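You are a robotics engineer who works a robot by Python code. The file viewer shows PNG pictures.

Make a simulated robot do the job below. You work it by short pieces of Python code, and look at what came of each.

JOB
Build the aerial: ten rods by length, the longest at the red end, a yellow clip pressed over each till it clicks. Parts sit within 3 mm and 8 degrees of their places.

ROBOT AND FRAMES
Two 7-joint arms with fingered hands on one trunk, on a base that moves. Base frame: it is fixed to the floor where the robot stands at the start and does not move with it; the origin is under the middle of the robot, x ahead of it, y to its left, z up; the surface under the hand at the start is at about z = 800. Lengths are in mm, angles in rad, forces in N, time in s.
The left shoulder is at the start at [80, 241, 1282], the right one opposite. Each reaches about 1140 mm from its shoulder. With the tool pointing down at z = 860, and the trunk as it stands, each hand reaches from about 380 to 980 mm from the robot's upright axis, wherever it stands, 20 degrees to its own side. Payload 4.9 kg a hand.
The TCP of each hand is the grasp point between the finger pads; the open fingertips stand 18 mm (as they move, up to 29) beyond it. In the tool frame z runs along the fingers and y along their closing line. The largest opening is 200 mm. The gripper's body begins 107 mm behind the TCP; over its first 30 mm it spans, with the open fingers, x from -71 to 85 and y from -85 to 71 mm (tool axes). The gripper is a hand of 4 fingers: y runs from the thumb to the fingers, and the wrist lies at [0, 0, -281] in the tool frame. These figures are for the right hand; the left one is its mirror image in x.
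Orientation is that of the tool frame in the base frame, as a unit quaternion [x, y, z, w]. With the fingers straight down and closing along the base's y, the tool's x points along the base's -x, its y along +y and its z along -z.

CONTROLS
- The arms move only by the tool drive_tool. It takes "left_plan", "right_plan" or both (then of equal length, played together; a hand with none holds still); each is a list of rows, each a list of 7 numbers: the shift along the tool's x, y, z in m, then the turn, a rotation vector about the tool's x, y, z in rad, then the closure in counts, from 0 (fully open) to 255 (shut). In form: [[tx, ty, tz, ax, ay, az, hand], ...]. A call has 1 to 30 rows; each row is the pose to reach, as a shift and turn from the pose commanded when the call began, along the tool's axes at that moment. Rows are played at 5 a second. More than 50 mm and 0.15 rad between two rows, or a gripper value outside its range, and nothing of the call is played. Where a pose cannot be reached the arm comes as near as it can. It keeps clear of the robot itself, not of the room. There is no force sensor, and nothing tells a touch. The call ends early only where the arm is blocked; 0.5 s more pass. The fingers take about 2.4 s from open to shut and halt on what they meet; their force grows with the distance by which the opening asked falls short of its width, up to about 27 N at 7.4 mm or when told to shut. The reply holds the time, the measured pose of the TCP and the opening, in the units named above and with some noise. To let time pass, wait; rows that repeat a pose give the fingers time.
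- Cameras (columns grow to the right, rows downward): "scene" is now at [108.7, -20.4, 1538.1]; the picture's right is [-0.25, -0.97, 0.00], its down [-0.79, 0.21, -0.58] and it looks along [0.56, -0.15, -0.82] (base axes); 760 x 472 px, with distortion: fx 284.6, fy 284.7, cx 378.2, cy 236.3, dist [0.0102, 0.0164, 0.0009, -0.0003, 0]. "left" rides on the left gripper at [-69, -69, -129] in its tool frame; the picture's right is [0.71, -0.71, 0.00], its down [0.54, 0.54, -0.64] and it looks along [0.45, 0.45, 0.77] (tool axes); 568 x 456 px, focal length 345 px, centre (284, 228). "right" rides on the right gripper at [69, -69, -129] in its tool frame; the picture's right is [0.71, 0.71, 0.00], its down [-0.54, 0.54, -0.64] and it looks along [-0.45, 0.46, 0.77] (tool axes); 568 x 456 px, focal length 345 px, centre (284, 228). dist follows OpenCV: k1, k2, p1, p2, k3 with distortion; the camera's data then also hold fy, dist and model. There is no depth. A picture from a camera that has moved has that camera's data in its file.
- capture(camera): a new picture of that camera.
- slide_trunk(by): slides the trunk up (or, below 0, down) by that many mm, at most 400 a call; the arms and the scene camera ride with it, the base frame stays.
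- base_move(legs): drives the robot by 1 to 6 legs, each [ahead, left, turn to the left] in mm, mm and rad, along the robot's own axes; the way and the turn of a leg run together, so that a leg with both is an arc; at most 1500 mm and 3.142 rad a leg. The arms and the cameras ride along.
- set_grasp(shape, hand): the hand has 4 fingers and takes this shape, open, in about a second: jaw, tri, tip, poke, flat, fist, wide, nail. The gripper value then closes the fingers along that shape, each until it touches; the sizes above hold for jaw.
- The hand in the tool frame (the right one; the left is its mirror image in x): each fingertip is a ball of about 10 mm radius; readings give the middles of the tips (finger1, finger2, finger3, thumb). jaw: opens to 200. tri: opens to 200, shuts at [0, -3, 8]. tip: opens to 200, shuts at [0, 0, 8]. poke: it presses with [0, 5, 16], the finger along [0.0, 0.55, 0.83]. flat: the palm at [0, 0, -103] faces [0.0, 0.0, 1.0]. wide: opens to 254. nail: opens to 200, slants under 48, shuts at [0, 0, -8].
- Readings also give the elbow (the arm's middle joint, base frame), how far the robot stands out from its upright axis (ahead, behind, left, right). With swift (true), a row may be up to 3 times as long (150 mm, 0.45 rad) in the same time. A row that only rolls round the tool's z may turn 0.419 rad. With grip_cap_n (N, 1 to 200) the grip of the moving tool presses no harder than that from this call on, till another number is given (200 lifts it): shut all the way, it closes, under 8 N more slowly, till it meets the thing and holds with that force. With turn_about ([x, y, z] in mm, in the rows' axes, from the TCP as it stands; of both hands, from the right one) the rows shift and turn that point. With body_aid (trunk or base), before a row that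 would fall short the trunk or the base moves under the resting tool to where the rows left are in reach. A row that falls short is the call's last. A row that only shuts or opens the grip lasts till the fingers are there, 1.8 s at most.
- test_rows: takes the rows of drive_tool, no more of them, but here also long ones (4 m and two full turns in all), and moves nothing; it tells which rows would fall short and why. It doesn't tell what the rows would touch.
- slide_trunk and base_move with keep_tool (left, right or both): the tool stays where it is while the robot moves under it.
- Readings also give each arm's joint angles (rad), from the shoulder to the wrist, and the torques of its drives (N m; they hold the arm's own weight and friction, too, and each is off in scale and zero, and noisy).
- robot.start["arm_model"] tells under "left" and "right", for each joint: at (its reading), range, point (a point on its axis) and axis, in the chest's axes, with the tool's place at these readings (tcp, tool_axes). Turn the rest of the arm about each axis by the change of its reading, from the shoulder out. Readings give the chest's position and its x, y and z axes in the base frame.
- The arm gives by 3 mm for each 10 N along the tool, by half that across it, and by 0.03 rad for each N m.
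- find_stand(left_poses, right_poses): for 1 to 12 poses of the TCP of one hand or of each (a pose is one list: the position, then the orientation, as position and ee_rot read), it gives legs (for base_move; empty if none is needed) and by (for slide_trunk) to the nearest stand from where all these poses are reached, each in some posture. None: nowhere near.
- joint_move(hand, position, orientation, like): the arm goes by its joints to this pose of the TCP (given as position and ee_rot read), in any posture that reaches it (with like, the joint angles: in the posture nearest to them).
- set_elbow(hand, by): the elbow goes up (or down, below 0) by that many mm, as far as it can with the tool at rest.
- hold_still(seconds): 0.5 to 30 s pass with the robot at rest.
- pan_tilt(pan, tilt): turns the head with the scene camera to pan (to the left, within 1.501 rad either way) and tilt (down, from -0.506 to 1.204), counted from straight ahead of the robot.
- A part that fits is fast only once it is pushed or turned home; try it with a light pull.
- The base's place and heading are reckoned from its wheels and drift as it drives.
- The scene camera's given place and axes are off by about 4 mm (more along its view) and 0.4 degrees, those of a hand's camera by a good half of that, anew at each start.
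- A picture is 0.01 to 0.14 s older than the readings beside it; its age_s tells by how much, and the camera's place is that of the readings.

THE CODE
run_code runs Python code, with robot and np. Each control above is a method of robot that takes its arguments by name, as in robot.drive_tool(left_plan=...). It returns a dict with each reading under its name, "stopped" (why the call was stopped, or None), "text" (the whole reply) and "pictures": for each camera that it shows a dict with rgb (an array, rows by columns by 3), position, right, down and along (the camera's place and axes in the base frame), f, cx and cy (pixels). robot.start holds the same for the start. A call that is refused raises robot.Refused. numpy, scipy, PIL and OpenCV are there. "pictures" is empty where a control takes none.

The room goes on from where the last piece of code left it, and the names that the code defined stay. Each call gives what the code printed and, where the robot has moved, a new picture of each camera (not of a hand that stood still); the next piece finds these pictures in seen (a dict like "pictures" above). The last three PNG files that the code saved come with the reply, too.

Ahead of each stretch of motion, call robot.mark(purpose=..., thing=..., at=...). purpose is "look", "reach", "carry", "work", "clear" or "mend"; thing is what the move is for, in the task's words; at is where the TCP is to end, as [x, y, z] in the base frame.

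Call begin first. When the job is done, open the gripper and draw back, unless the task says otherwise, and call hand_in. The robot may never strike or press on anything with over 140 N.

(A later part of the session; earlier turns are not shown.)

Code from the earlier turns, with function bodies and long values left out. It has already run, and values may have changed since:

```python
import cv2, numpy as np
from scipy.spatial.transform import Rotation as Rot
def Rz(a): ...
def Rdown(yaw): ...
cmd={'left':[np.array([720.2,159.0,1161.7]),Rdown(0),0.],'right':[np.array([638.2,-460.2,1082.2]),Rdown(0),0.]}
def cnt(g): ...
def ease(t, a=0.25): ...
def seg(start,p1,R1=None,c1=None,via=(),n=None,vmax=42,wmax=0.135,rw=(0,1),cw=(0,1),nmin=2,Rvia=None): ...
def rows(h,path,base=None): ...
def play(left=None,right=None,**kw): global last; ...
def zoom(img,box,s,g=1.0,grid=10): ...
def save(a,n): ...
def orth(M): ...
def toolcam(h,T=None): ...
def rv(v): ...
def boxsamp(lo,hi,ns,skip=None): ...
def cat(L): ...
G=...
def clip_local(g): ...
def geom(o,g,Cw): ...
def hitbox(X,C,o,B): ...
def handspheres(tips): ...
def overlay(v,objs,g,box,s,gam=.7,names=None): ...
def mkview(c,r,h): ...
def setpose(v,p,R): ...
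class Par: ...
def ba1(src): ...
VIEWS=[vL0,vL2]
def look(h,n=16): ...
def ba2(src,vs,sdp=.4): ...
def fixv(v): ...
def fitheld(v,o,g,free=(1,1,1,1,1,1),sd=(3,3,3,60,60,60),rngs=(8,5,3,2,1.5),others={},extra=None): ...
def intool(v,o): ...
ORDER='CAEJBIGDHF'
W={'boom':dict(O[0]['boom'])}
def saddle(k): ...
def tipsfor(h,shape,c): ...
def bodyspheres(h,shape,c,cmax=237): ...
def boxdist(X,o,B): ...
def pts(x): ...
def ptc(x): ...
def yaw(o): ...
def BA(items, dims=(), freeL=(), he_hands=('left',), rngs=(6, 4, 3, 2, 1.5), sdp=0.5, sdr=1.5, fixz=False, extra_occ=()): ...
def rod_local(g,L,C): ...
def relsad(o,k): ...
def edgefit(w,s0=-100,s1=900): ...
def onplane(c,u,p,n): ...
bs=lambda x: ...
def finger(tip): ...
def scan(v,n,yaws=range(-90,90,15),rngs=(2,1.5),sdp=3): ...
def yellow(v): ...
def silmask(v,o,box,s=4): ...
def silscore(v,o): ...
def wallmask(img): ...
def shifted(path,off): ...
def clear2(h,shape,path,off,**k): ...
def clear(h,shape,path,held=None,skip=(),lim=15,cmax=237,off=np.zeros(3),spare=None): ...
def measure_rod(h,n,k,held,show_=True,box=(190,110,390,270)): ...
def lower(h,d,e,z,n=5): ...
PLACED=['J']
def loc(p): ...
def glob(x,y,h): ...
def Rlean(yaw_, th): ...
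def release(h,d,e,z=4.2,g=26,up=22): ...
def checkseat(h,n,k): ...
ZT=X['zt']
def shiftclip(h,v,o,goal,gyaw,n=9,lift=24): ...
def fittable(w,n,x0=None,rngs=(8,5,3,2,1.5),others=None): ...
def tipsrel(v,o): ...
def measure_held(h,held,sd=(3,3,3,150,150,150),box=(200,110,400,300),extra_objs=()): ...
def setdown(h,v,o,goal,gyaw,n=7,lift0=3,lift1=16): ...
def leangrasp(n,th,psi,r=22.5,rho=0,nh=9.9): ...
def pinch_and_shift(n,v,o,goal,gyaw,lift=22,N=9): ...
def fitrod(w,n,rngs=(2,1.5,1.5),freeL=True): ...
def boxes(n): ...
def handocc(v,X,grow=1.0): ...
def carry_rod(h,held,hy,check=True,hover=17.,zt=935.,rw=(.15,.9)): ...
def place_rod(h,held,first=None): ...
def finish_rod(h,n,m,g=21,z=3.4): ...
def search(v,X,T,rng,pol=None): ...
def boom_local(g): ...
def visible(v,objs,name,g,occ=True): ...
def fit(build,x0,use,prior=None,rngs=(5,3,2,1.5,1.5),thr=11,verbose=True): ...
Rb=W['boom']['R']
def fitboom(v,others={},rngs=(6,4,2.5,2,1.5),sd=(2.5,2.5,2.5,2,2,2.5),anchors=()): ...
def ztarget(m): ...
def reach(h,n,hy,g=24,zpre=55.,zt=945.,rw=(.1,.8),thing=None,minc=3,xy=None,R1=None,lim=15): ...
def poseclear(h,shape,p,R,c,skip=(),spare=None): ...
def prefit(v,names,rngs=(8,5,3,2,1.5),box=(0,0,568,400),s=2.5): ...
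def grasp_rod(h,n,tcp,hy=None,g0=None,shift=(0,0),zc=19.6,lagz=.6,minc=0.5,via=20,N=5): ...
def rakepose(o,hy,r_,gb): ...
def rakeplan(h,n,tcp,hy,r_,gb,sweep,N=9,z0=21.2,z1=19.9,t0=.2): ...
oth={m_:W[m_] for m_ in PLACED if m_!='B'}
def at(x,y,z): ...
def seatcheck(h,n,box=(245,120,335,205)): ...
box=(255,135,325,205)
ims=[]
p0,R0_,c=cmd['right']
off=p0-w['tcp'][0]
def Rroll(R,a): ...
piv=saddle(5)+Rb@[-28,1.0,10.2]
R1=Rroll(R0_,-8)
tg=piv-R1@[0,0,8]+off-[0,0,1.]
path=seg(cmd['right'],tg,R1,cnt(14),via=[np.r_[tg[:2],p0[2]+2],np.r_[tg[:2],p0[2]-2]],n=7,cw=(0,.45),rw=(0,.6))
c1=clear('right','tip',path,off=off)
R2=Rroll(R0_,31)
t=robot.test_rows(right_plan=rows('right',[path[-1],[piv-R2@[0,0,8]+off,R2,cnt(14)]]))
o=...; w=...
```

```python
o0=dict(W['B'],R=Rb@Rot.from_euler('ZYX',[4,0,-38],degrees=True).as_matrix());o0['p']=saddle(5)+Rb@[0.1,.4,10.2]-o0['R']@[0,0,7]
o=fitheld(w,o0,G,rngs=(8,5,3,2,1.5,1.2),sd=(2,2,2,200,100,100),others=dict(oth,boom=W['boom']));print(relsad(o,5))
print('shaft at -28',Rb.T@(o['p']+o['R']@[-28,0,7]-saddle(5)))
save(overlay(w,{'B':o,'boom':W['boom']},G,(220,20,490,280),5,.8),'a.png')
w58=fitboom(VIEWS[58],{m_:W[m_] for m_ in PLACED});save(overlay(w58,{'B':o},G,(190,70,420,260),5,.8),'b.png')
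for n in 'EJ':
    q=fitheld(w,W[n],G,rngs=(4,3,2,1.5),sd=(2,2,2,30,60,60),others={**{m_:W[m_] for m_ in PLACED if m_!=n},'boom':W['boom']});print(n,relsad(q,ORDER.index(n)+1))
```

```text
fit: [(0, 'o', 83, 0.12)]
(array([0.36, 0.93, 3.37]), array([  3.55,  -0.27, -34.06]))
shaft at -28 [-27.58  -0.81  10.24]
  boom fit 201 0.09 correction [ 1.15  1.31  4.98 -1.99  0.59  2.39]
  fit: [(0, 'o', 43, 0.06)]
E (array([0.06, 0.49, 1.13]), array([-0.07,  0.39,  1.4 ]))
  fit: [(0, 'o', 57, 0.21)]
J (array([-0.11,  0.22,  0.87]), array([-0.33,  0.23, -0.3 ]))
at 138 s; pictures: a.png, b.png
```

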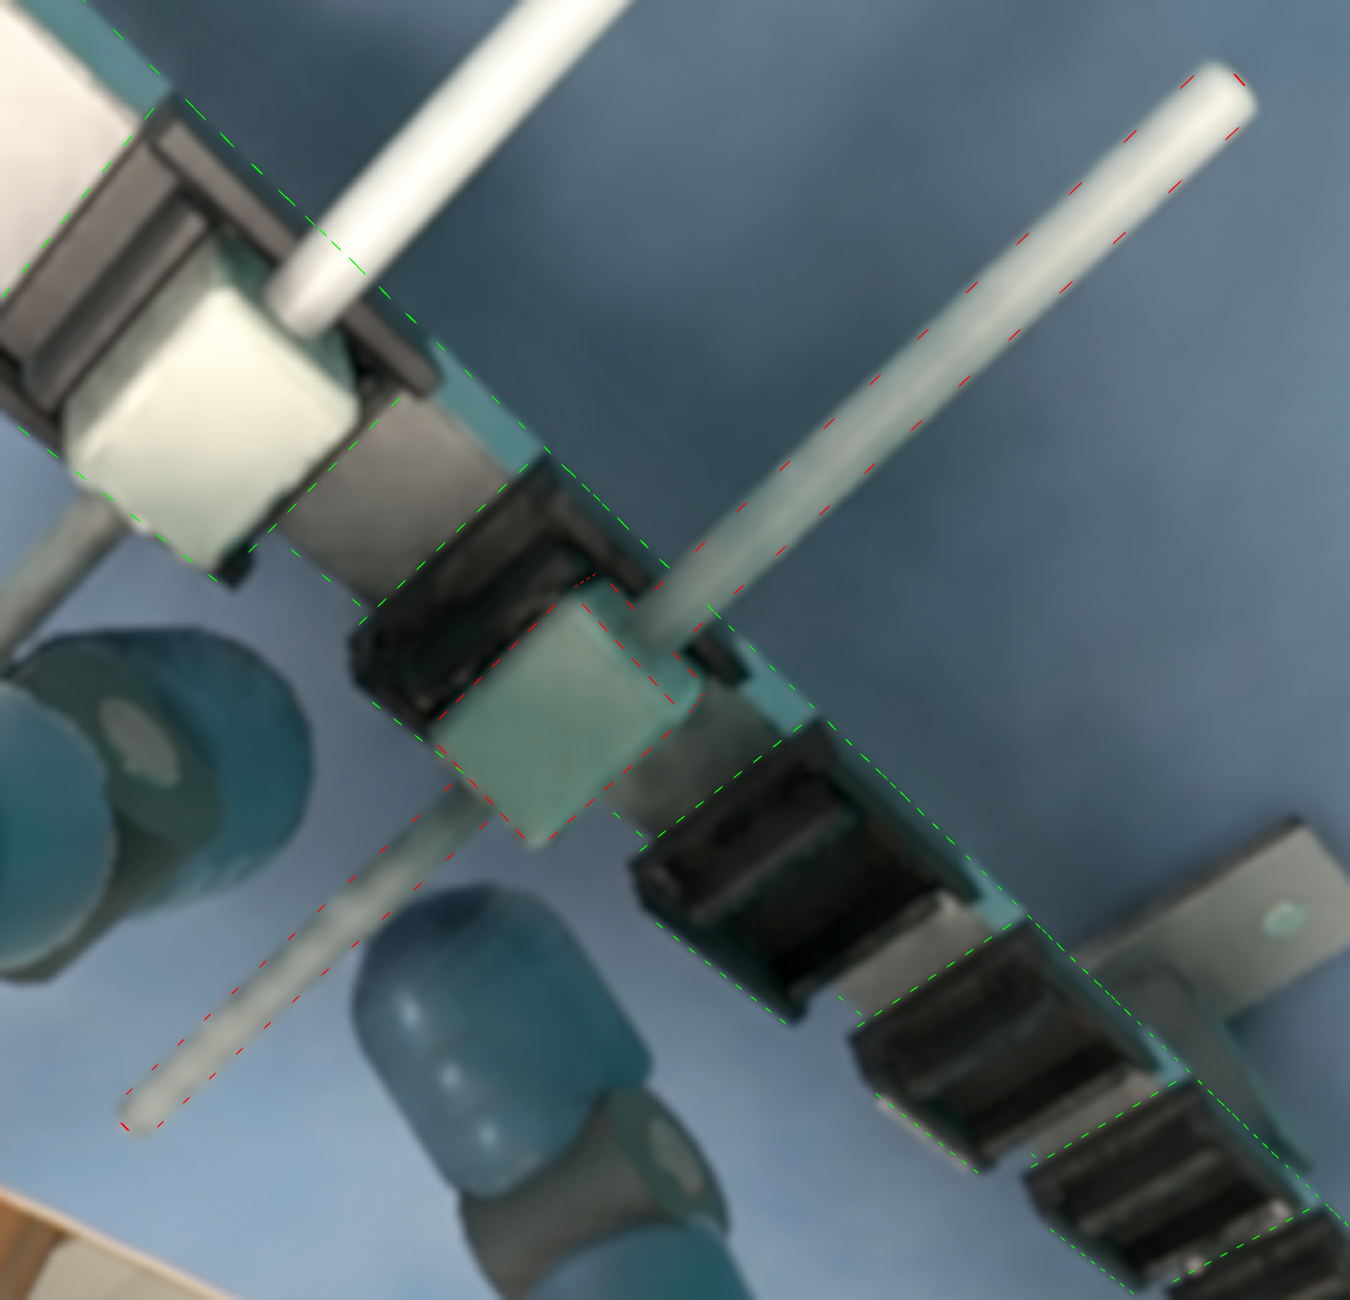

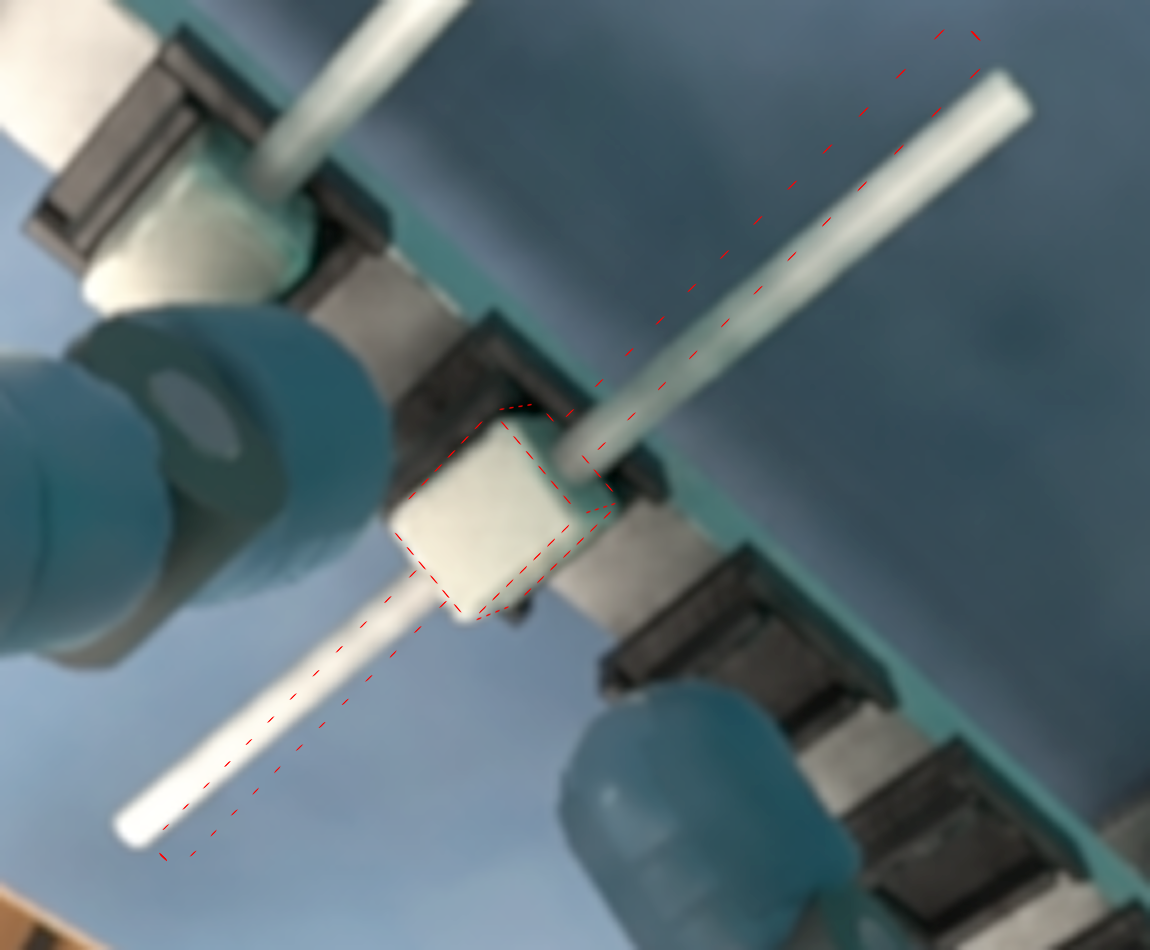

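```python
W['B']=o;p0,R0_,c=cmd['right'];q=p0+Rb@[0,-.7,1.6]
robot.mark(purpose='mend',thing='rod (129 mm), rolled in its saddle',at=list(map(float,q)))
r=play(right=[[q,R0_,c],[q,R0_,255]],grip_cap_n=8)
def meas_shaft(h,n,k,o0,rngs=(8,5,3,2,1.5,1.2),box=(220,20,490,280)):
    v=look(h,20);oth={m_:W[m_] for m_ in PLACED if m_!=n};w=fitboom(v,dict(oth,o=o0))
    o=fitheld(w,o0,G,rngs=rngs,sd=(2,2,2,250,100,100),others=dict(oth,boom=W['boom']));print(relsad(o,k))
    print('shaft at -28',Rb.T@(o['p']+o['R']@[-28,0,7]-saddle(k)))
    for i in (1,3):print('ball',Rb.T@(w['tcp'][0]+w['tcp'][1]@v['tips'][i]-saddle(k)))
    save(overlay(w,{n:o,'boom':W['boom']},G,box,5,.8),'a.png');return w,o
o0=dict(o,R=Rb@Rot.from_euler('ZYX',[1,0,-35],degrees=True).as_matrix());o0['p']=o['p']+o['R']@[0,0,7]-o0['R']@[0,0,7]
w,o=meas_shaft('right','B',5,o0)
```

```text
right t 139.8 stop None pos [625.7 118.2 881. ] res [-1.75  0.24  0.89] rot res(mrad) [ 1.26 -1.09 -1.02] gap 0.8 cnt 255
  tips [[130.4, 0.2, 0.3], [-0.1, 7.6, 8.1], [-131.1, -0.1, -0.5], [0.6, -9.8, 8.1]] q [0.066, 1.091, -1.269, 1.506, 1.031, -1.941, 3.011] tau [-2.02, 31.57, 15.51, 5.18, -0.09, -0.43, 0.11] chest [5.3, 3.2, 1281.7]
view 60 given cam in tool [ 0.41 -1.22 -1.44] base [0.61 1.33 1.26] rot [-0.41  2.32  0.8 ]
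  boom fit 164 0.09 correction [ 1.87  2.67  4.29 -0.88  0.43  0.87]
  fit: [(0, 'o', 84, 0.16)]
(array([ 0.32, -0.15,  4.15]), array([ -1.2 ,   2.21, -37.81]))
shaft at -28 [-27.65   0.44  12.23]
ball [-28.05  -7.29  11.61]
ball [-26.96   9.93   9.2 ]
at 140 s; pictures: scene, right, a.png
```

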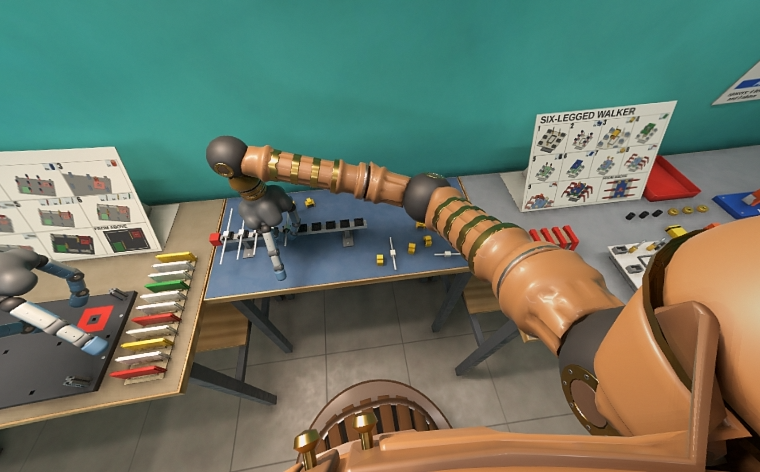

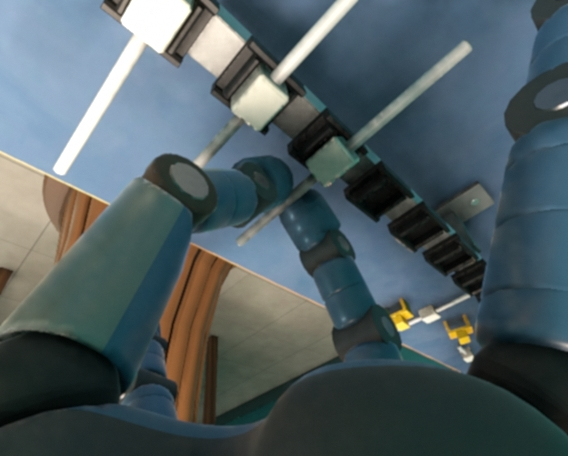

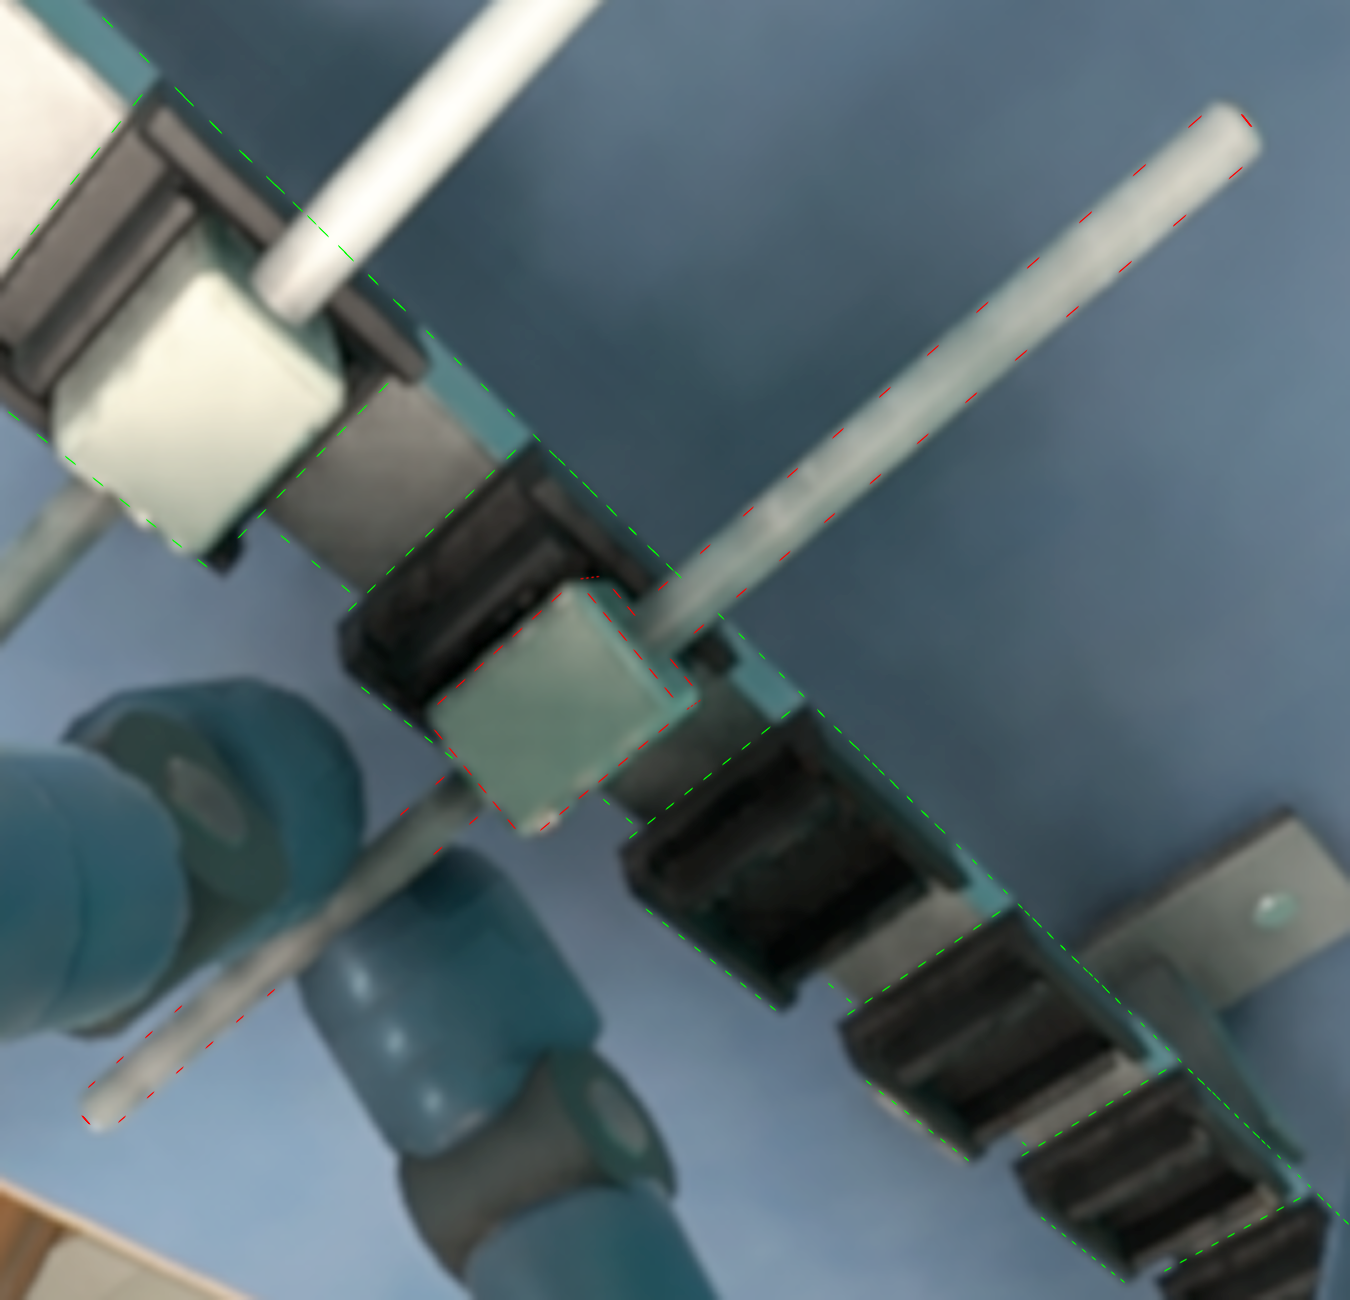

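```python
W['B']=o;p0,R0_,c=cmd['right'];off=p0-w['tcp'][0];piv=saddle(5)+Rb@[-28,.6,12.8]+off
path=[[p0+[0,0,2.],R0_,c]]
for t in ease(np.arange(1,7)/6):
    Q=Rroll(np.eye(3),38*t);path.append([piv+Q@(p0-piv)+Rb@[0,-.6*t,2.+.8*t],Q@R0_,c])
c1=clear('right','tip',path,off=off,skip=('B',),spare=(118,5))
if c1>1.5:
    robot.mark(purpose='mend',thing='rod (129 mm), rolled in its saddle',at=list(map(float,path[-1][0]-off)))
    r=play(right=path,grip_cap_n=8)
    o0=dict(o,R=Rb,p=saddle(5)+[0,0,6]);w,o=meas_shaft('right','B',5,o0)
```

```text
right rows 7 clearance {'boom': (5.8, 5, (0, 17, 8)), 'J': (4.9, 0, (0, -27, -4))}
right t 141.6 stop None pos [625.2 114.4 883.3] res [-1.73  0.72  1.14] rot res(mrad) [-2.93  3.67  1.36] gap 0.7 cnt 255
  tips [[123.6, 0.7, 4.6], [-0.1, 7.6, 8.1], [-127.6, -0.1, 1.4], [0.6, -9.8, 8.1]] q [0.443, 0.778, -1.196, 1.841, 1.007, -1.534, 2.81] tau [-2.36, 23.77, 14.27, 7.26, 0.29, 0.81, 0.06] chest [5.4, 3.4, 1282.4]
view 61 given cam in tool [-0.87 -1.47 -0.49] base [-0.7   1.15  1.17] rot [1.92 0.88 1.5 ]
  boom fit 146 0.15 correction [1.42 0.32 4.49 0.3  0.67 1.04]
  fit: [(0, 'o', 79, 0.1)]
(array([ 0.13, -1.28,  7.03]), array([0.18, 3.46, 1.69]))
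shaft at -28 [-27.81  -1.37  15.72]
ball [-28.29  -7.42  10.28]
ball [-27.21   7.66  18.92]
at 142 s; pictures: scene, right, a.png
```

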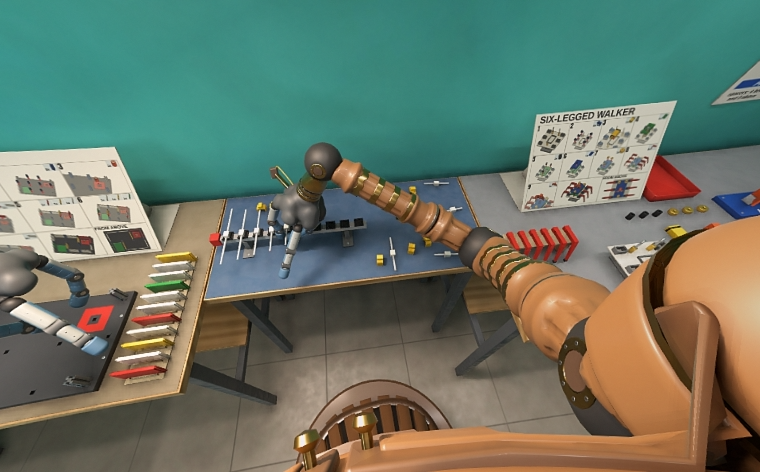

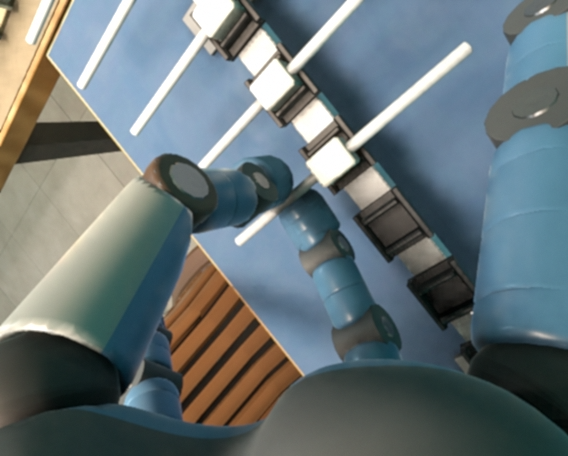

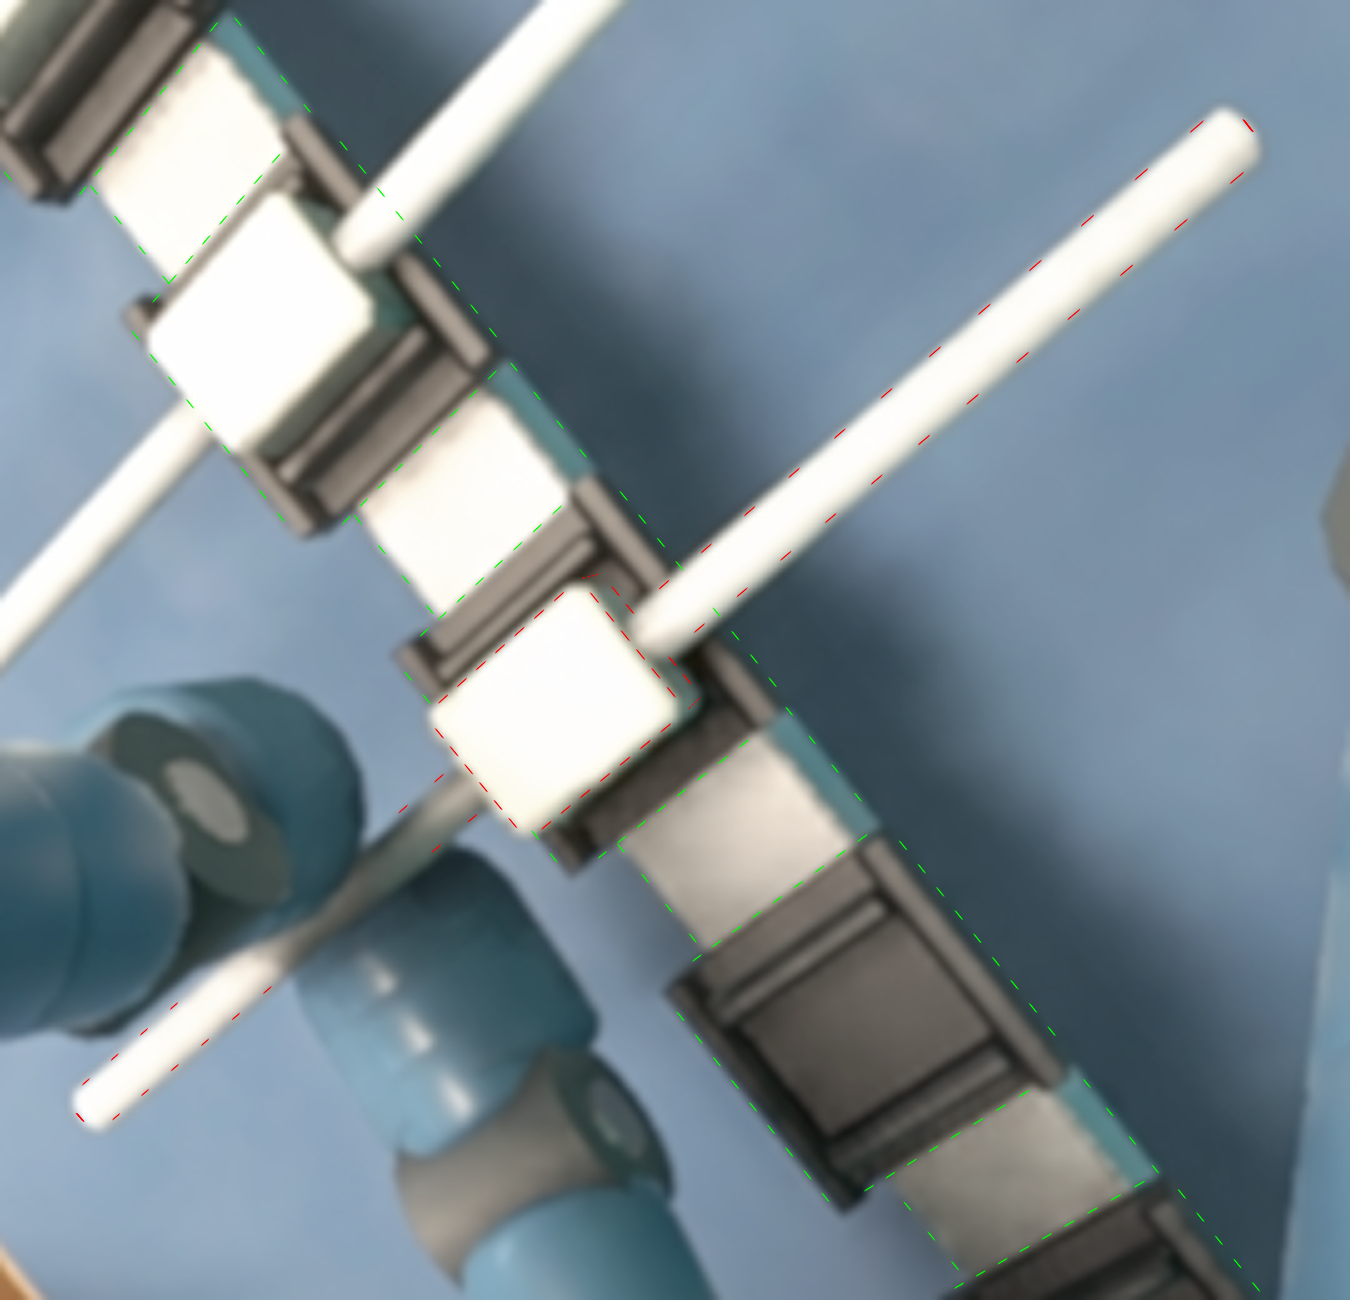

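```python
W['B']=o;p0,R0_,c=cmd['right']
path=[[p0+Rb@[-.1,1.4,-.5],R0_,c],[p0+Rb@[-.1,1.4,-3],R0_,c],[p0+Rb@[-.1,1.4,-6],R0_,c],[p0+Rb@[-.1,1.4,-7.6],R0_,c]]
robot.mark(purpose='mend',thing='rod (129 mm), set into its saddle',at=list(map(float,path[-1][0])))
r=play(right=path,grip_cap_n=8)
o0=dict(o,R=Rb,p=saddle(5)+[0,0,1]);w,o=meas_shaft('right','B',5,o0)
```

```text
right t 142.8 stop None pos [625.1 116.  875.4] res [-1.9   0.92  0.84] rot res(mrad) [-2.76  6.11 -0.05] gap 0.7 cnt 255
  tips [[123.6, 0.7, 4.6], [-0.1, 7.6, 8.1], [-127.6, -0.1, 1.4], [0.6, -9.8, 8.1]] q [0.443, 0.768, -1.201, 1.829, 0.998, -1.525, 2.8] tau [-2.54, 24.8, 14.27, 7.22, 0.23, 0.7, 0.06] chest [5.3, 3.4, 1282.4]
view 62 given cam in tool [-0.05 -1.31 -1.14] base [0.06 0.57 1.64] rot [ 0.38 -0.29  2.68]
  boom fit 146 0.12 correction [ 1.91 -0.36  4.37 -0.56  0.68  2.11]
  fit: [(0, 'o', 83, 0.11)]
(array([0.23, 0.17, 1.49]), array([ 1.16, -1.25,  2.91]))
shaft at -28 [-27.76  -0.4    7.88]
ball [-28.04  -6.47   2.26]
ball [-26.93   8.62  10.89]
at 143 s; pictures: scene, right, a.png
```

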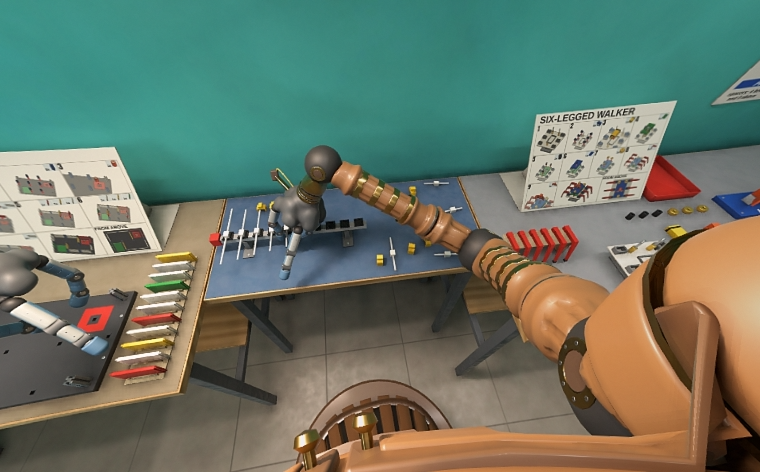

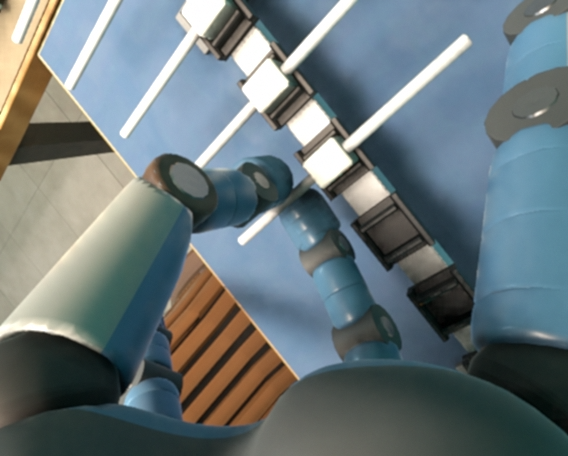

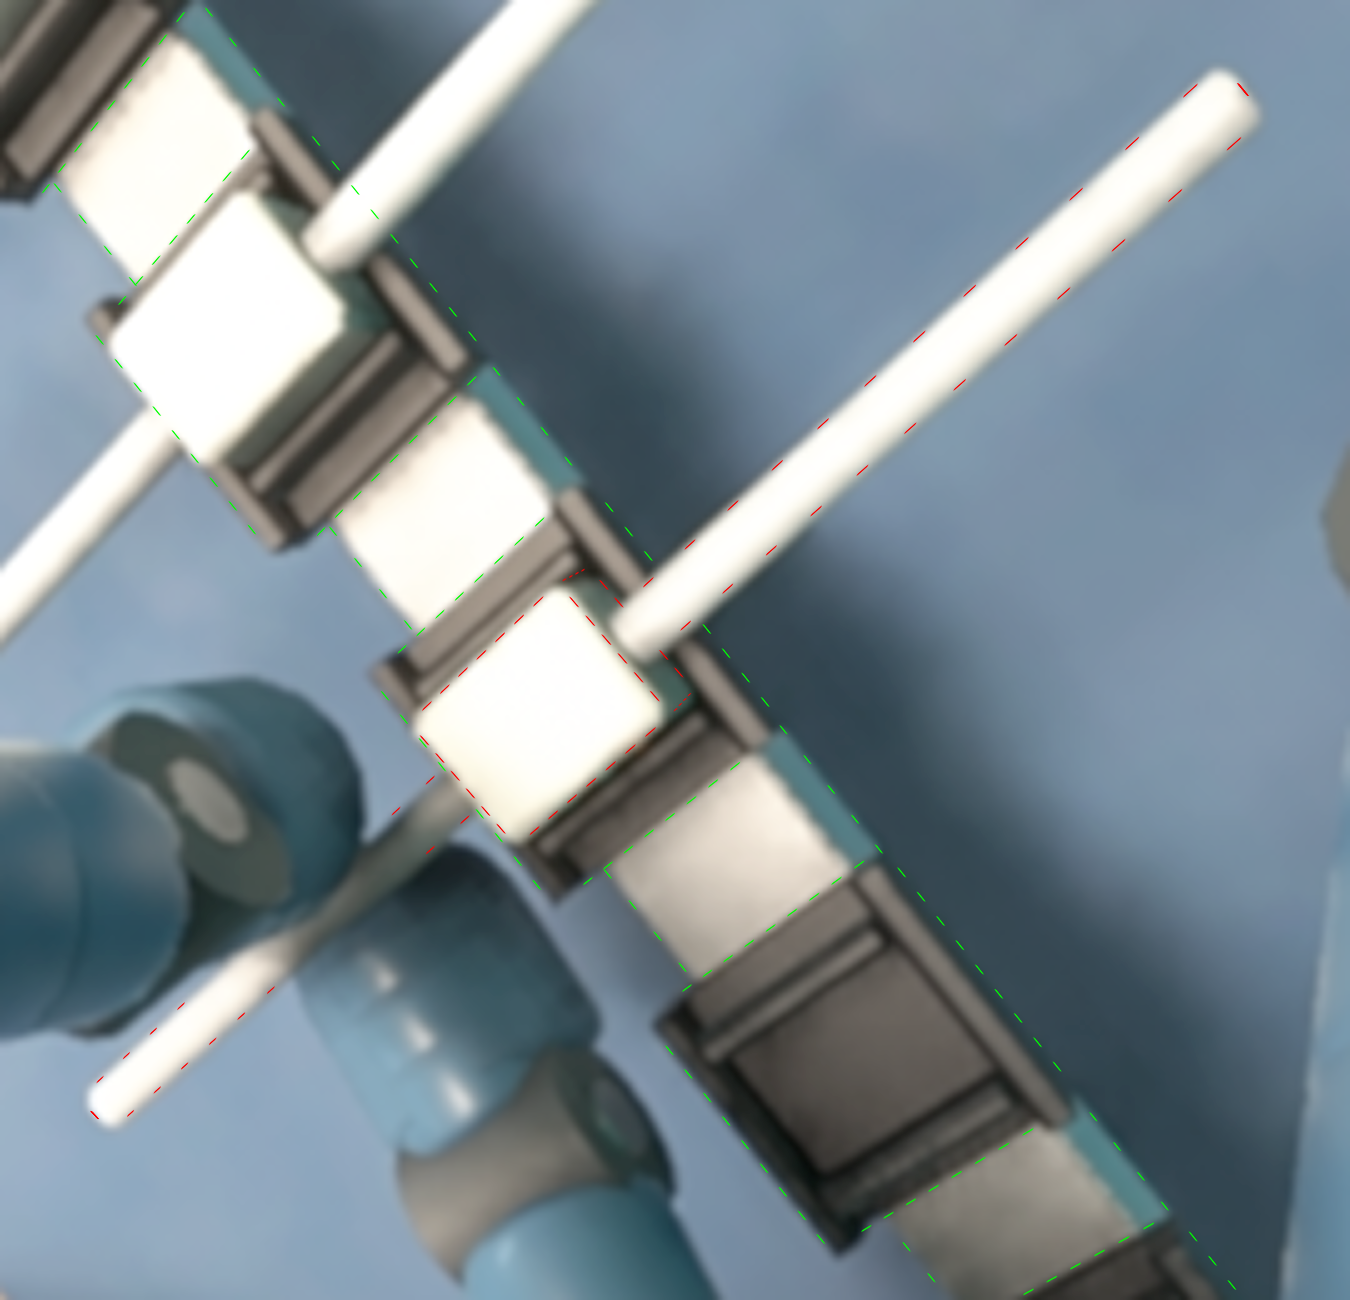

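```python
p0,R0_,c=cmd['right'];ez=R0_[:,2]
path=[[p0,R0_,cnt(24)],[p0-ez*1,R0_,cnt(24)]]+[[p0-ez*s_,Rroll(R0_,a_),cnt(24)] for s_,a_ in ((8,0),(19,-3),(30,-8))]
W['B']=dict(W['B'],p=saddle(5)+[0,0,.8],R=Rb);off=p0-w['tcp'][0]
clear('right','tip',path,off=off,skip=('B',))
robot.mark(purpose='clear',thing='rod (129 mm)',at=list(map(float,path[-1][0]-off)))
r=play(right=path,grip_cap_n=200)
w,o=meas_shaft('right','B',5,W['B'],rngs=(4,3,2,1.5,1.2))
```

```text
right rows 5 clearance {'boom': (4.7, 0, (0, 39, -13)), 'J': (12.7, 0, (0, -22, 8))}
right t 145.3 stop None pos [624.3 101.4 902.1] res [-0.88  1.21  1.56] rot res(mrad) [-5.3   1.55 -1.08] gap 23.1 cnt 224.4
  tips [[145.9, 0.1, -12.5], [-0.1, 21.8, 8.4], [-139.9, 0.0, -8.0], [0.1, -21.9, 7.4]] q [0.393, 0.873, -1.196, 1.836, 1.025, -1.656, 2.892] tau [-2.87, 25.88, 14.47, 6.41, 0.27, 0.56, 0.11] chest [4.2, 3.3, 1282.8]
view 63 given cam in tool [-2.85 -1.04 -1.46] base [-2.74  0.82  1.76] rot [2.25 0.95 0.89]
  boom fit 178 0.14 correction [1.08 0.17 4.64 0.36 0.68 2.61]
  fit: [(0, 'o', 78, 0.13)]
(array([0.33, 0.1 , 2.13]), array([2.01, 0.01, 1.22]))
shaft at -28 [-27.65  -0.88   9.13]
ball [-28.21 -35.2   24.17]
ball [-27.08   5.02  41.25]
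at 145 s; pictures: scene, right, a.png
```

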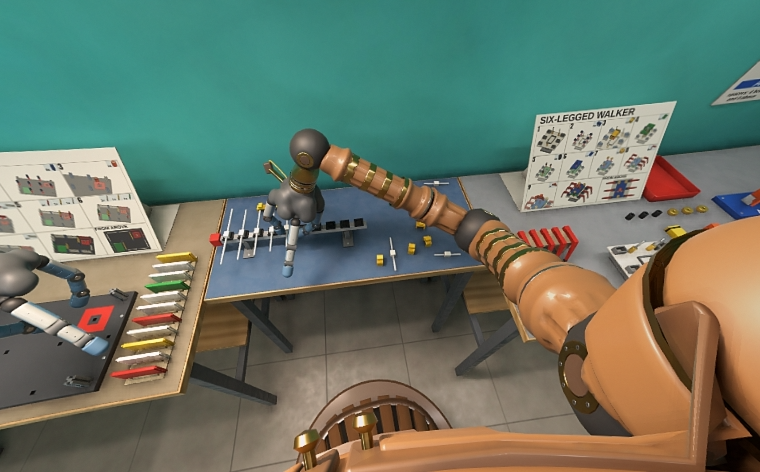

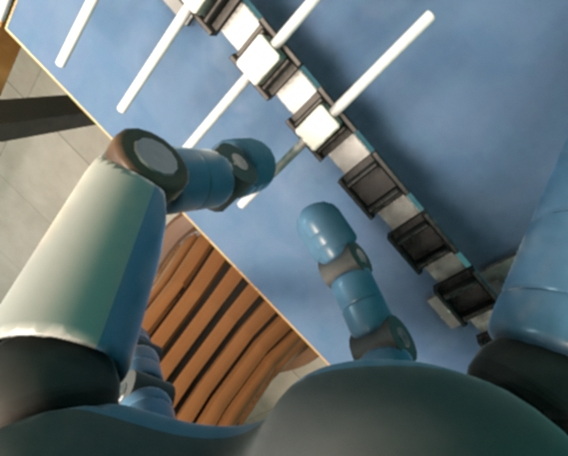

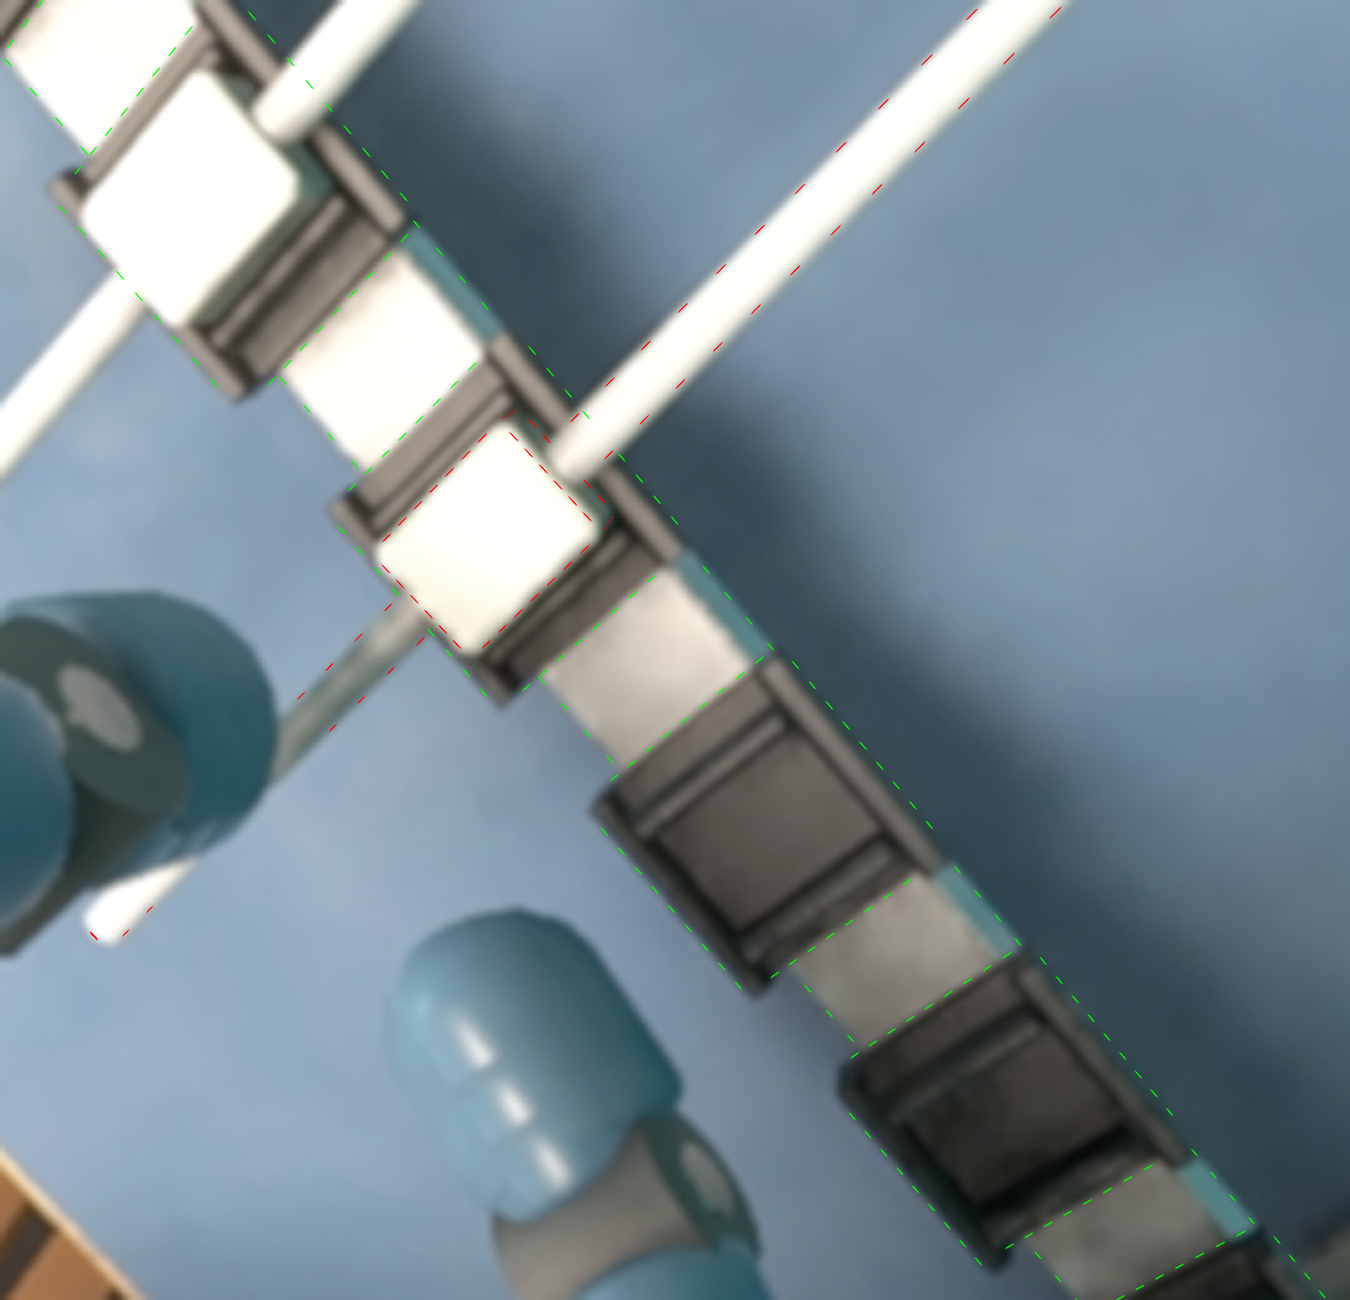

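```python
o=W['I']
for g in (19,22):print(poseclear('right','tip',o['p']+[0,0,20],Rdown(yaw(o)-360),cnt(g)))
v=reach('right','I',yaw(o)-360,g=21,zpre=55,rw=(0,.7))
if v:
    N_,tcp=prefit(v,'Iijh',box=(0,0,568,456));print(tcp-v['tcp'][0])
```

```text
{'table': 2.0, 'I': 2.4, 'i': 2.5, 'j': 2.4}
{'table': 2.0, 'I': 3.9, 'i': 1.4, 'j': 1.8}
right rows 11 clearance {'boom': (14.1, 0, (0, 22, 8))}
right t 147.8 stop None pos [ 536.  -176.5  857.3] res [-0.39  0.61  1.36] rot res(mrad) [0.3  3.99 0.52] gap 20.7 cnt 228.2
  tips [[145.9, 0.1, -12.5], [-1.0, 20.4, 8.1], [-146.4, -0.1, -13.0], [0.4, -20.8, 8.2]] q [0.949, 1.152, -1.676, 2.162, 1.164, -1.719, 2.925] tau [-2.7, 22.14, 15.73, 4.46, -0.12, -0.17, 0.05] chest [5.3, 1.0, 1281.2]
view 64 given cam in tool [-1.24 -1.82 -2.19] base [-0.94  1.98  2.2 ] rot [-2.21  0.58  0.49]
  fit: [(0, 'I', 62, 0.13), (0, 'i', 77, 0.28), (0, 'j', 51, 0.27), (0, 'h', 108, 0.19)]
   zt [795.2] +- [0.69]
   I390 [ 531.58 -175.47  171.31] +- [0.58 0.6  0.15]
   i268 [ 531.48 -235.46 -113.95] +- [0.62 0.69 0.83]
   j143 [ 516.54 -130.53 -104.64] +- [0.61 0.59 0.69]
   h162 [ 544.64 -292.13  -93.79] +- [0.64 0.8  0.66]
   v0 [0.04 0.01 0.16 0.35 0.28 0.04] +- [0.5  0.5  0.49 1.46 1.46 1.5 ]
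I shift [-3.93  0.43] -0.2 local [ -87.21 -472.57] 178.3
i shift [-4.46 -0.48] 0.4 local [ -80.05 -532.12] -107.0
j shift [-1.27 -0.35] -2.6 local [-107.58 -429.78] -97.7
h shift [-4.58 -1.73] -1.5 local [ -60.12 -586.79] -86.8
[0.   0.   5.73]
at 148 s; pictures: scene, right, a.png
```

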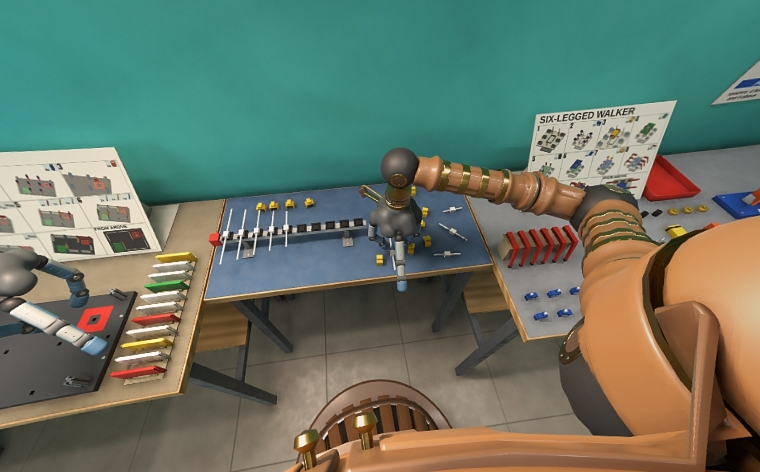

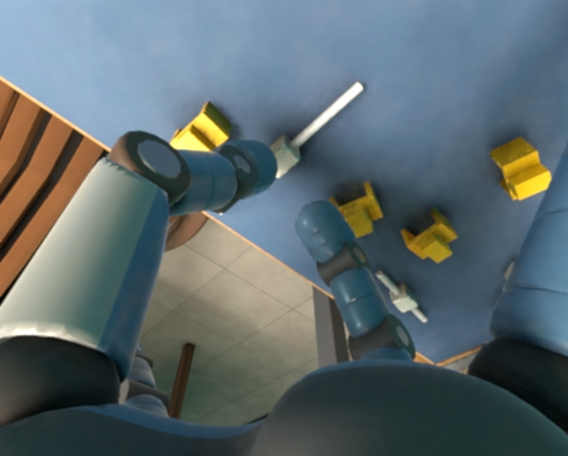

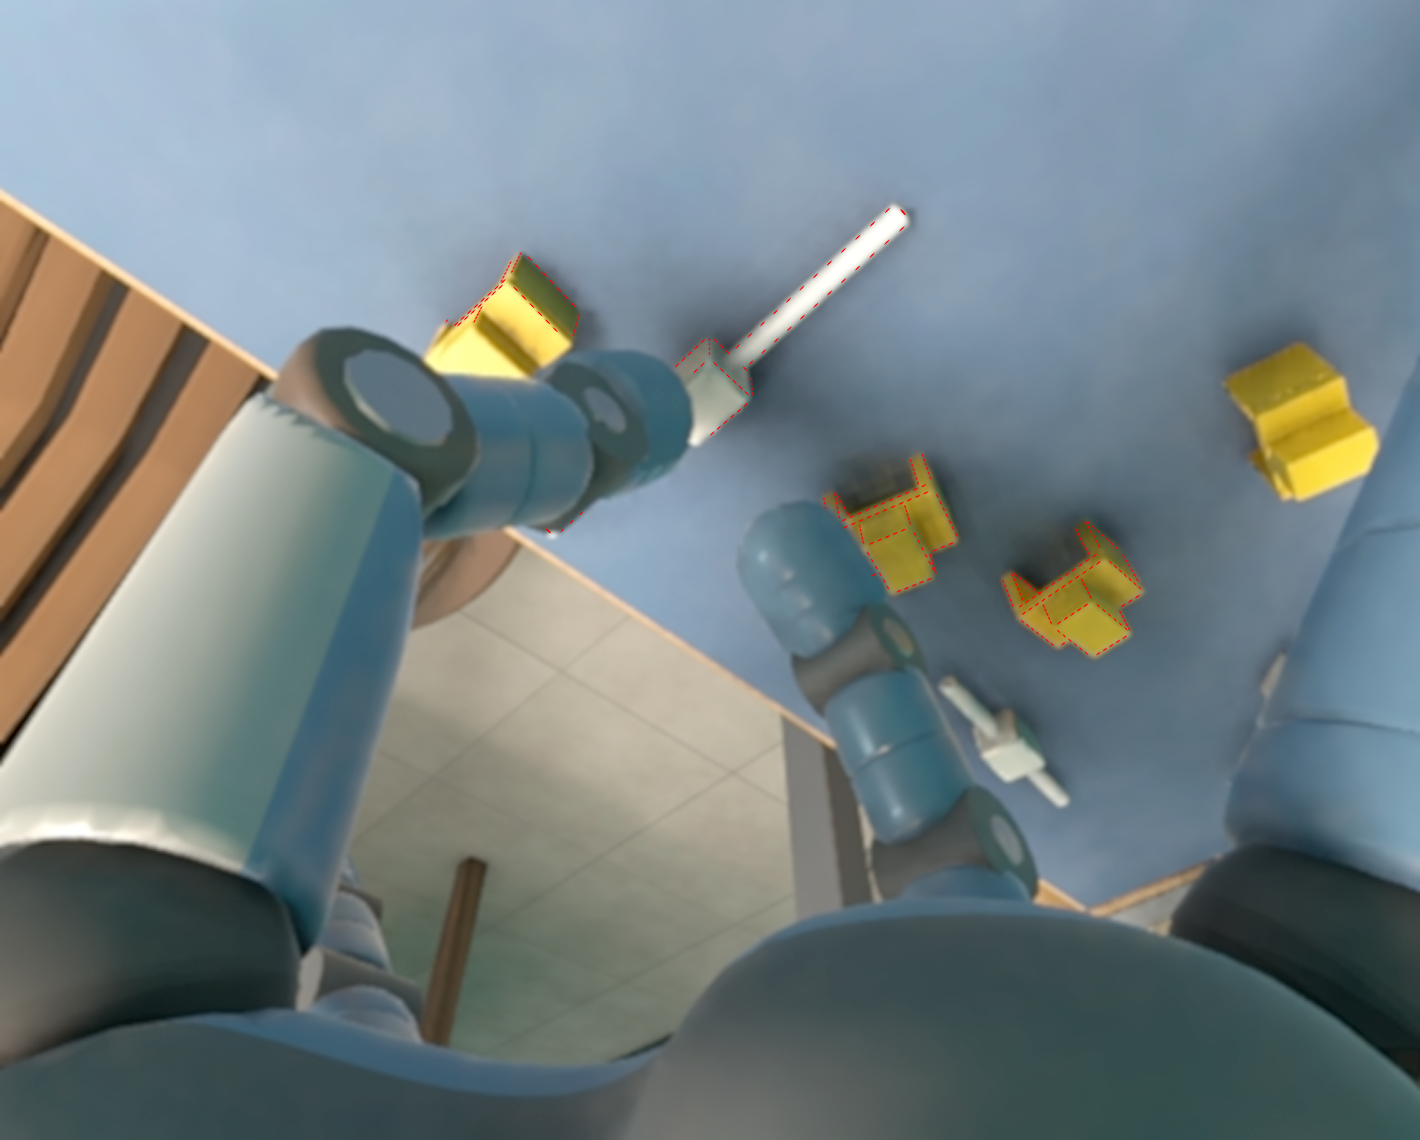

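```python
W.update(N_);o=W['I']
for sk in (0,-4,-7,-10):
    print(sk,[poseclear('right','tip',o['p']+[0,0,20],Rdown(yaw(o)-360+sk),cnt(g)) for g in (19,21)])
```

```text
0 [{'table': 2.0, 'I': 2.4, 'i': 3.1, 'j': 0.1}, {'table': 2.0, 'I': 3.4, 'i': 2.4, 'j': -0.3}]
-4 [{'table': 2.0, 'I': 2.4, 'i': 4.3, 'j': 1.7}, {'table': 2.0, 'I': 3.4, 'i': 3.7, 'j': 1.4}]
-7 [{'table': 2.0, 'I': 2.3, 'i': 5.6, 'j': 3.0}, {'table': 2.0, 'I': 3.3, 'i': 5.0, 'j': 2.8}]
-10 [{'table': 2.0, 'I': 2.1, 'i': 7.0, 'j': 4.3}, {'table': 2.0, 'I': 3.1, 'i': 6.5, 'j': 4.2}]
at 148 s; pictures: none, as the robot has not moved
```

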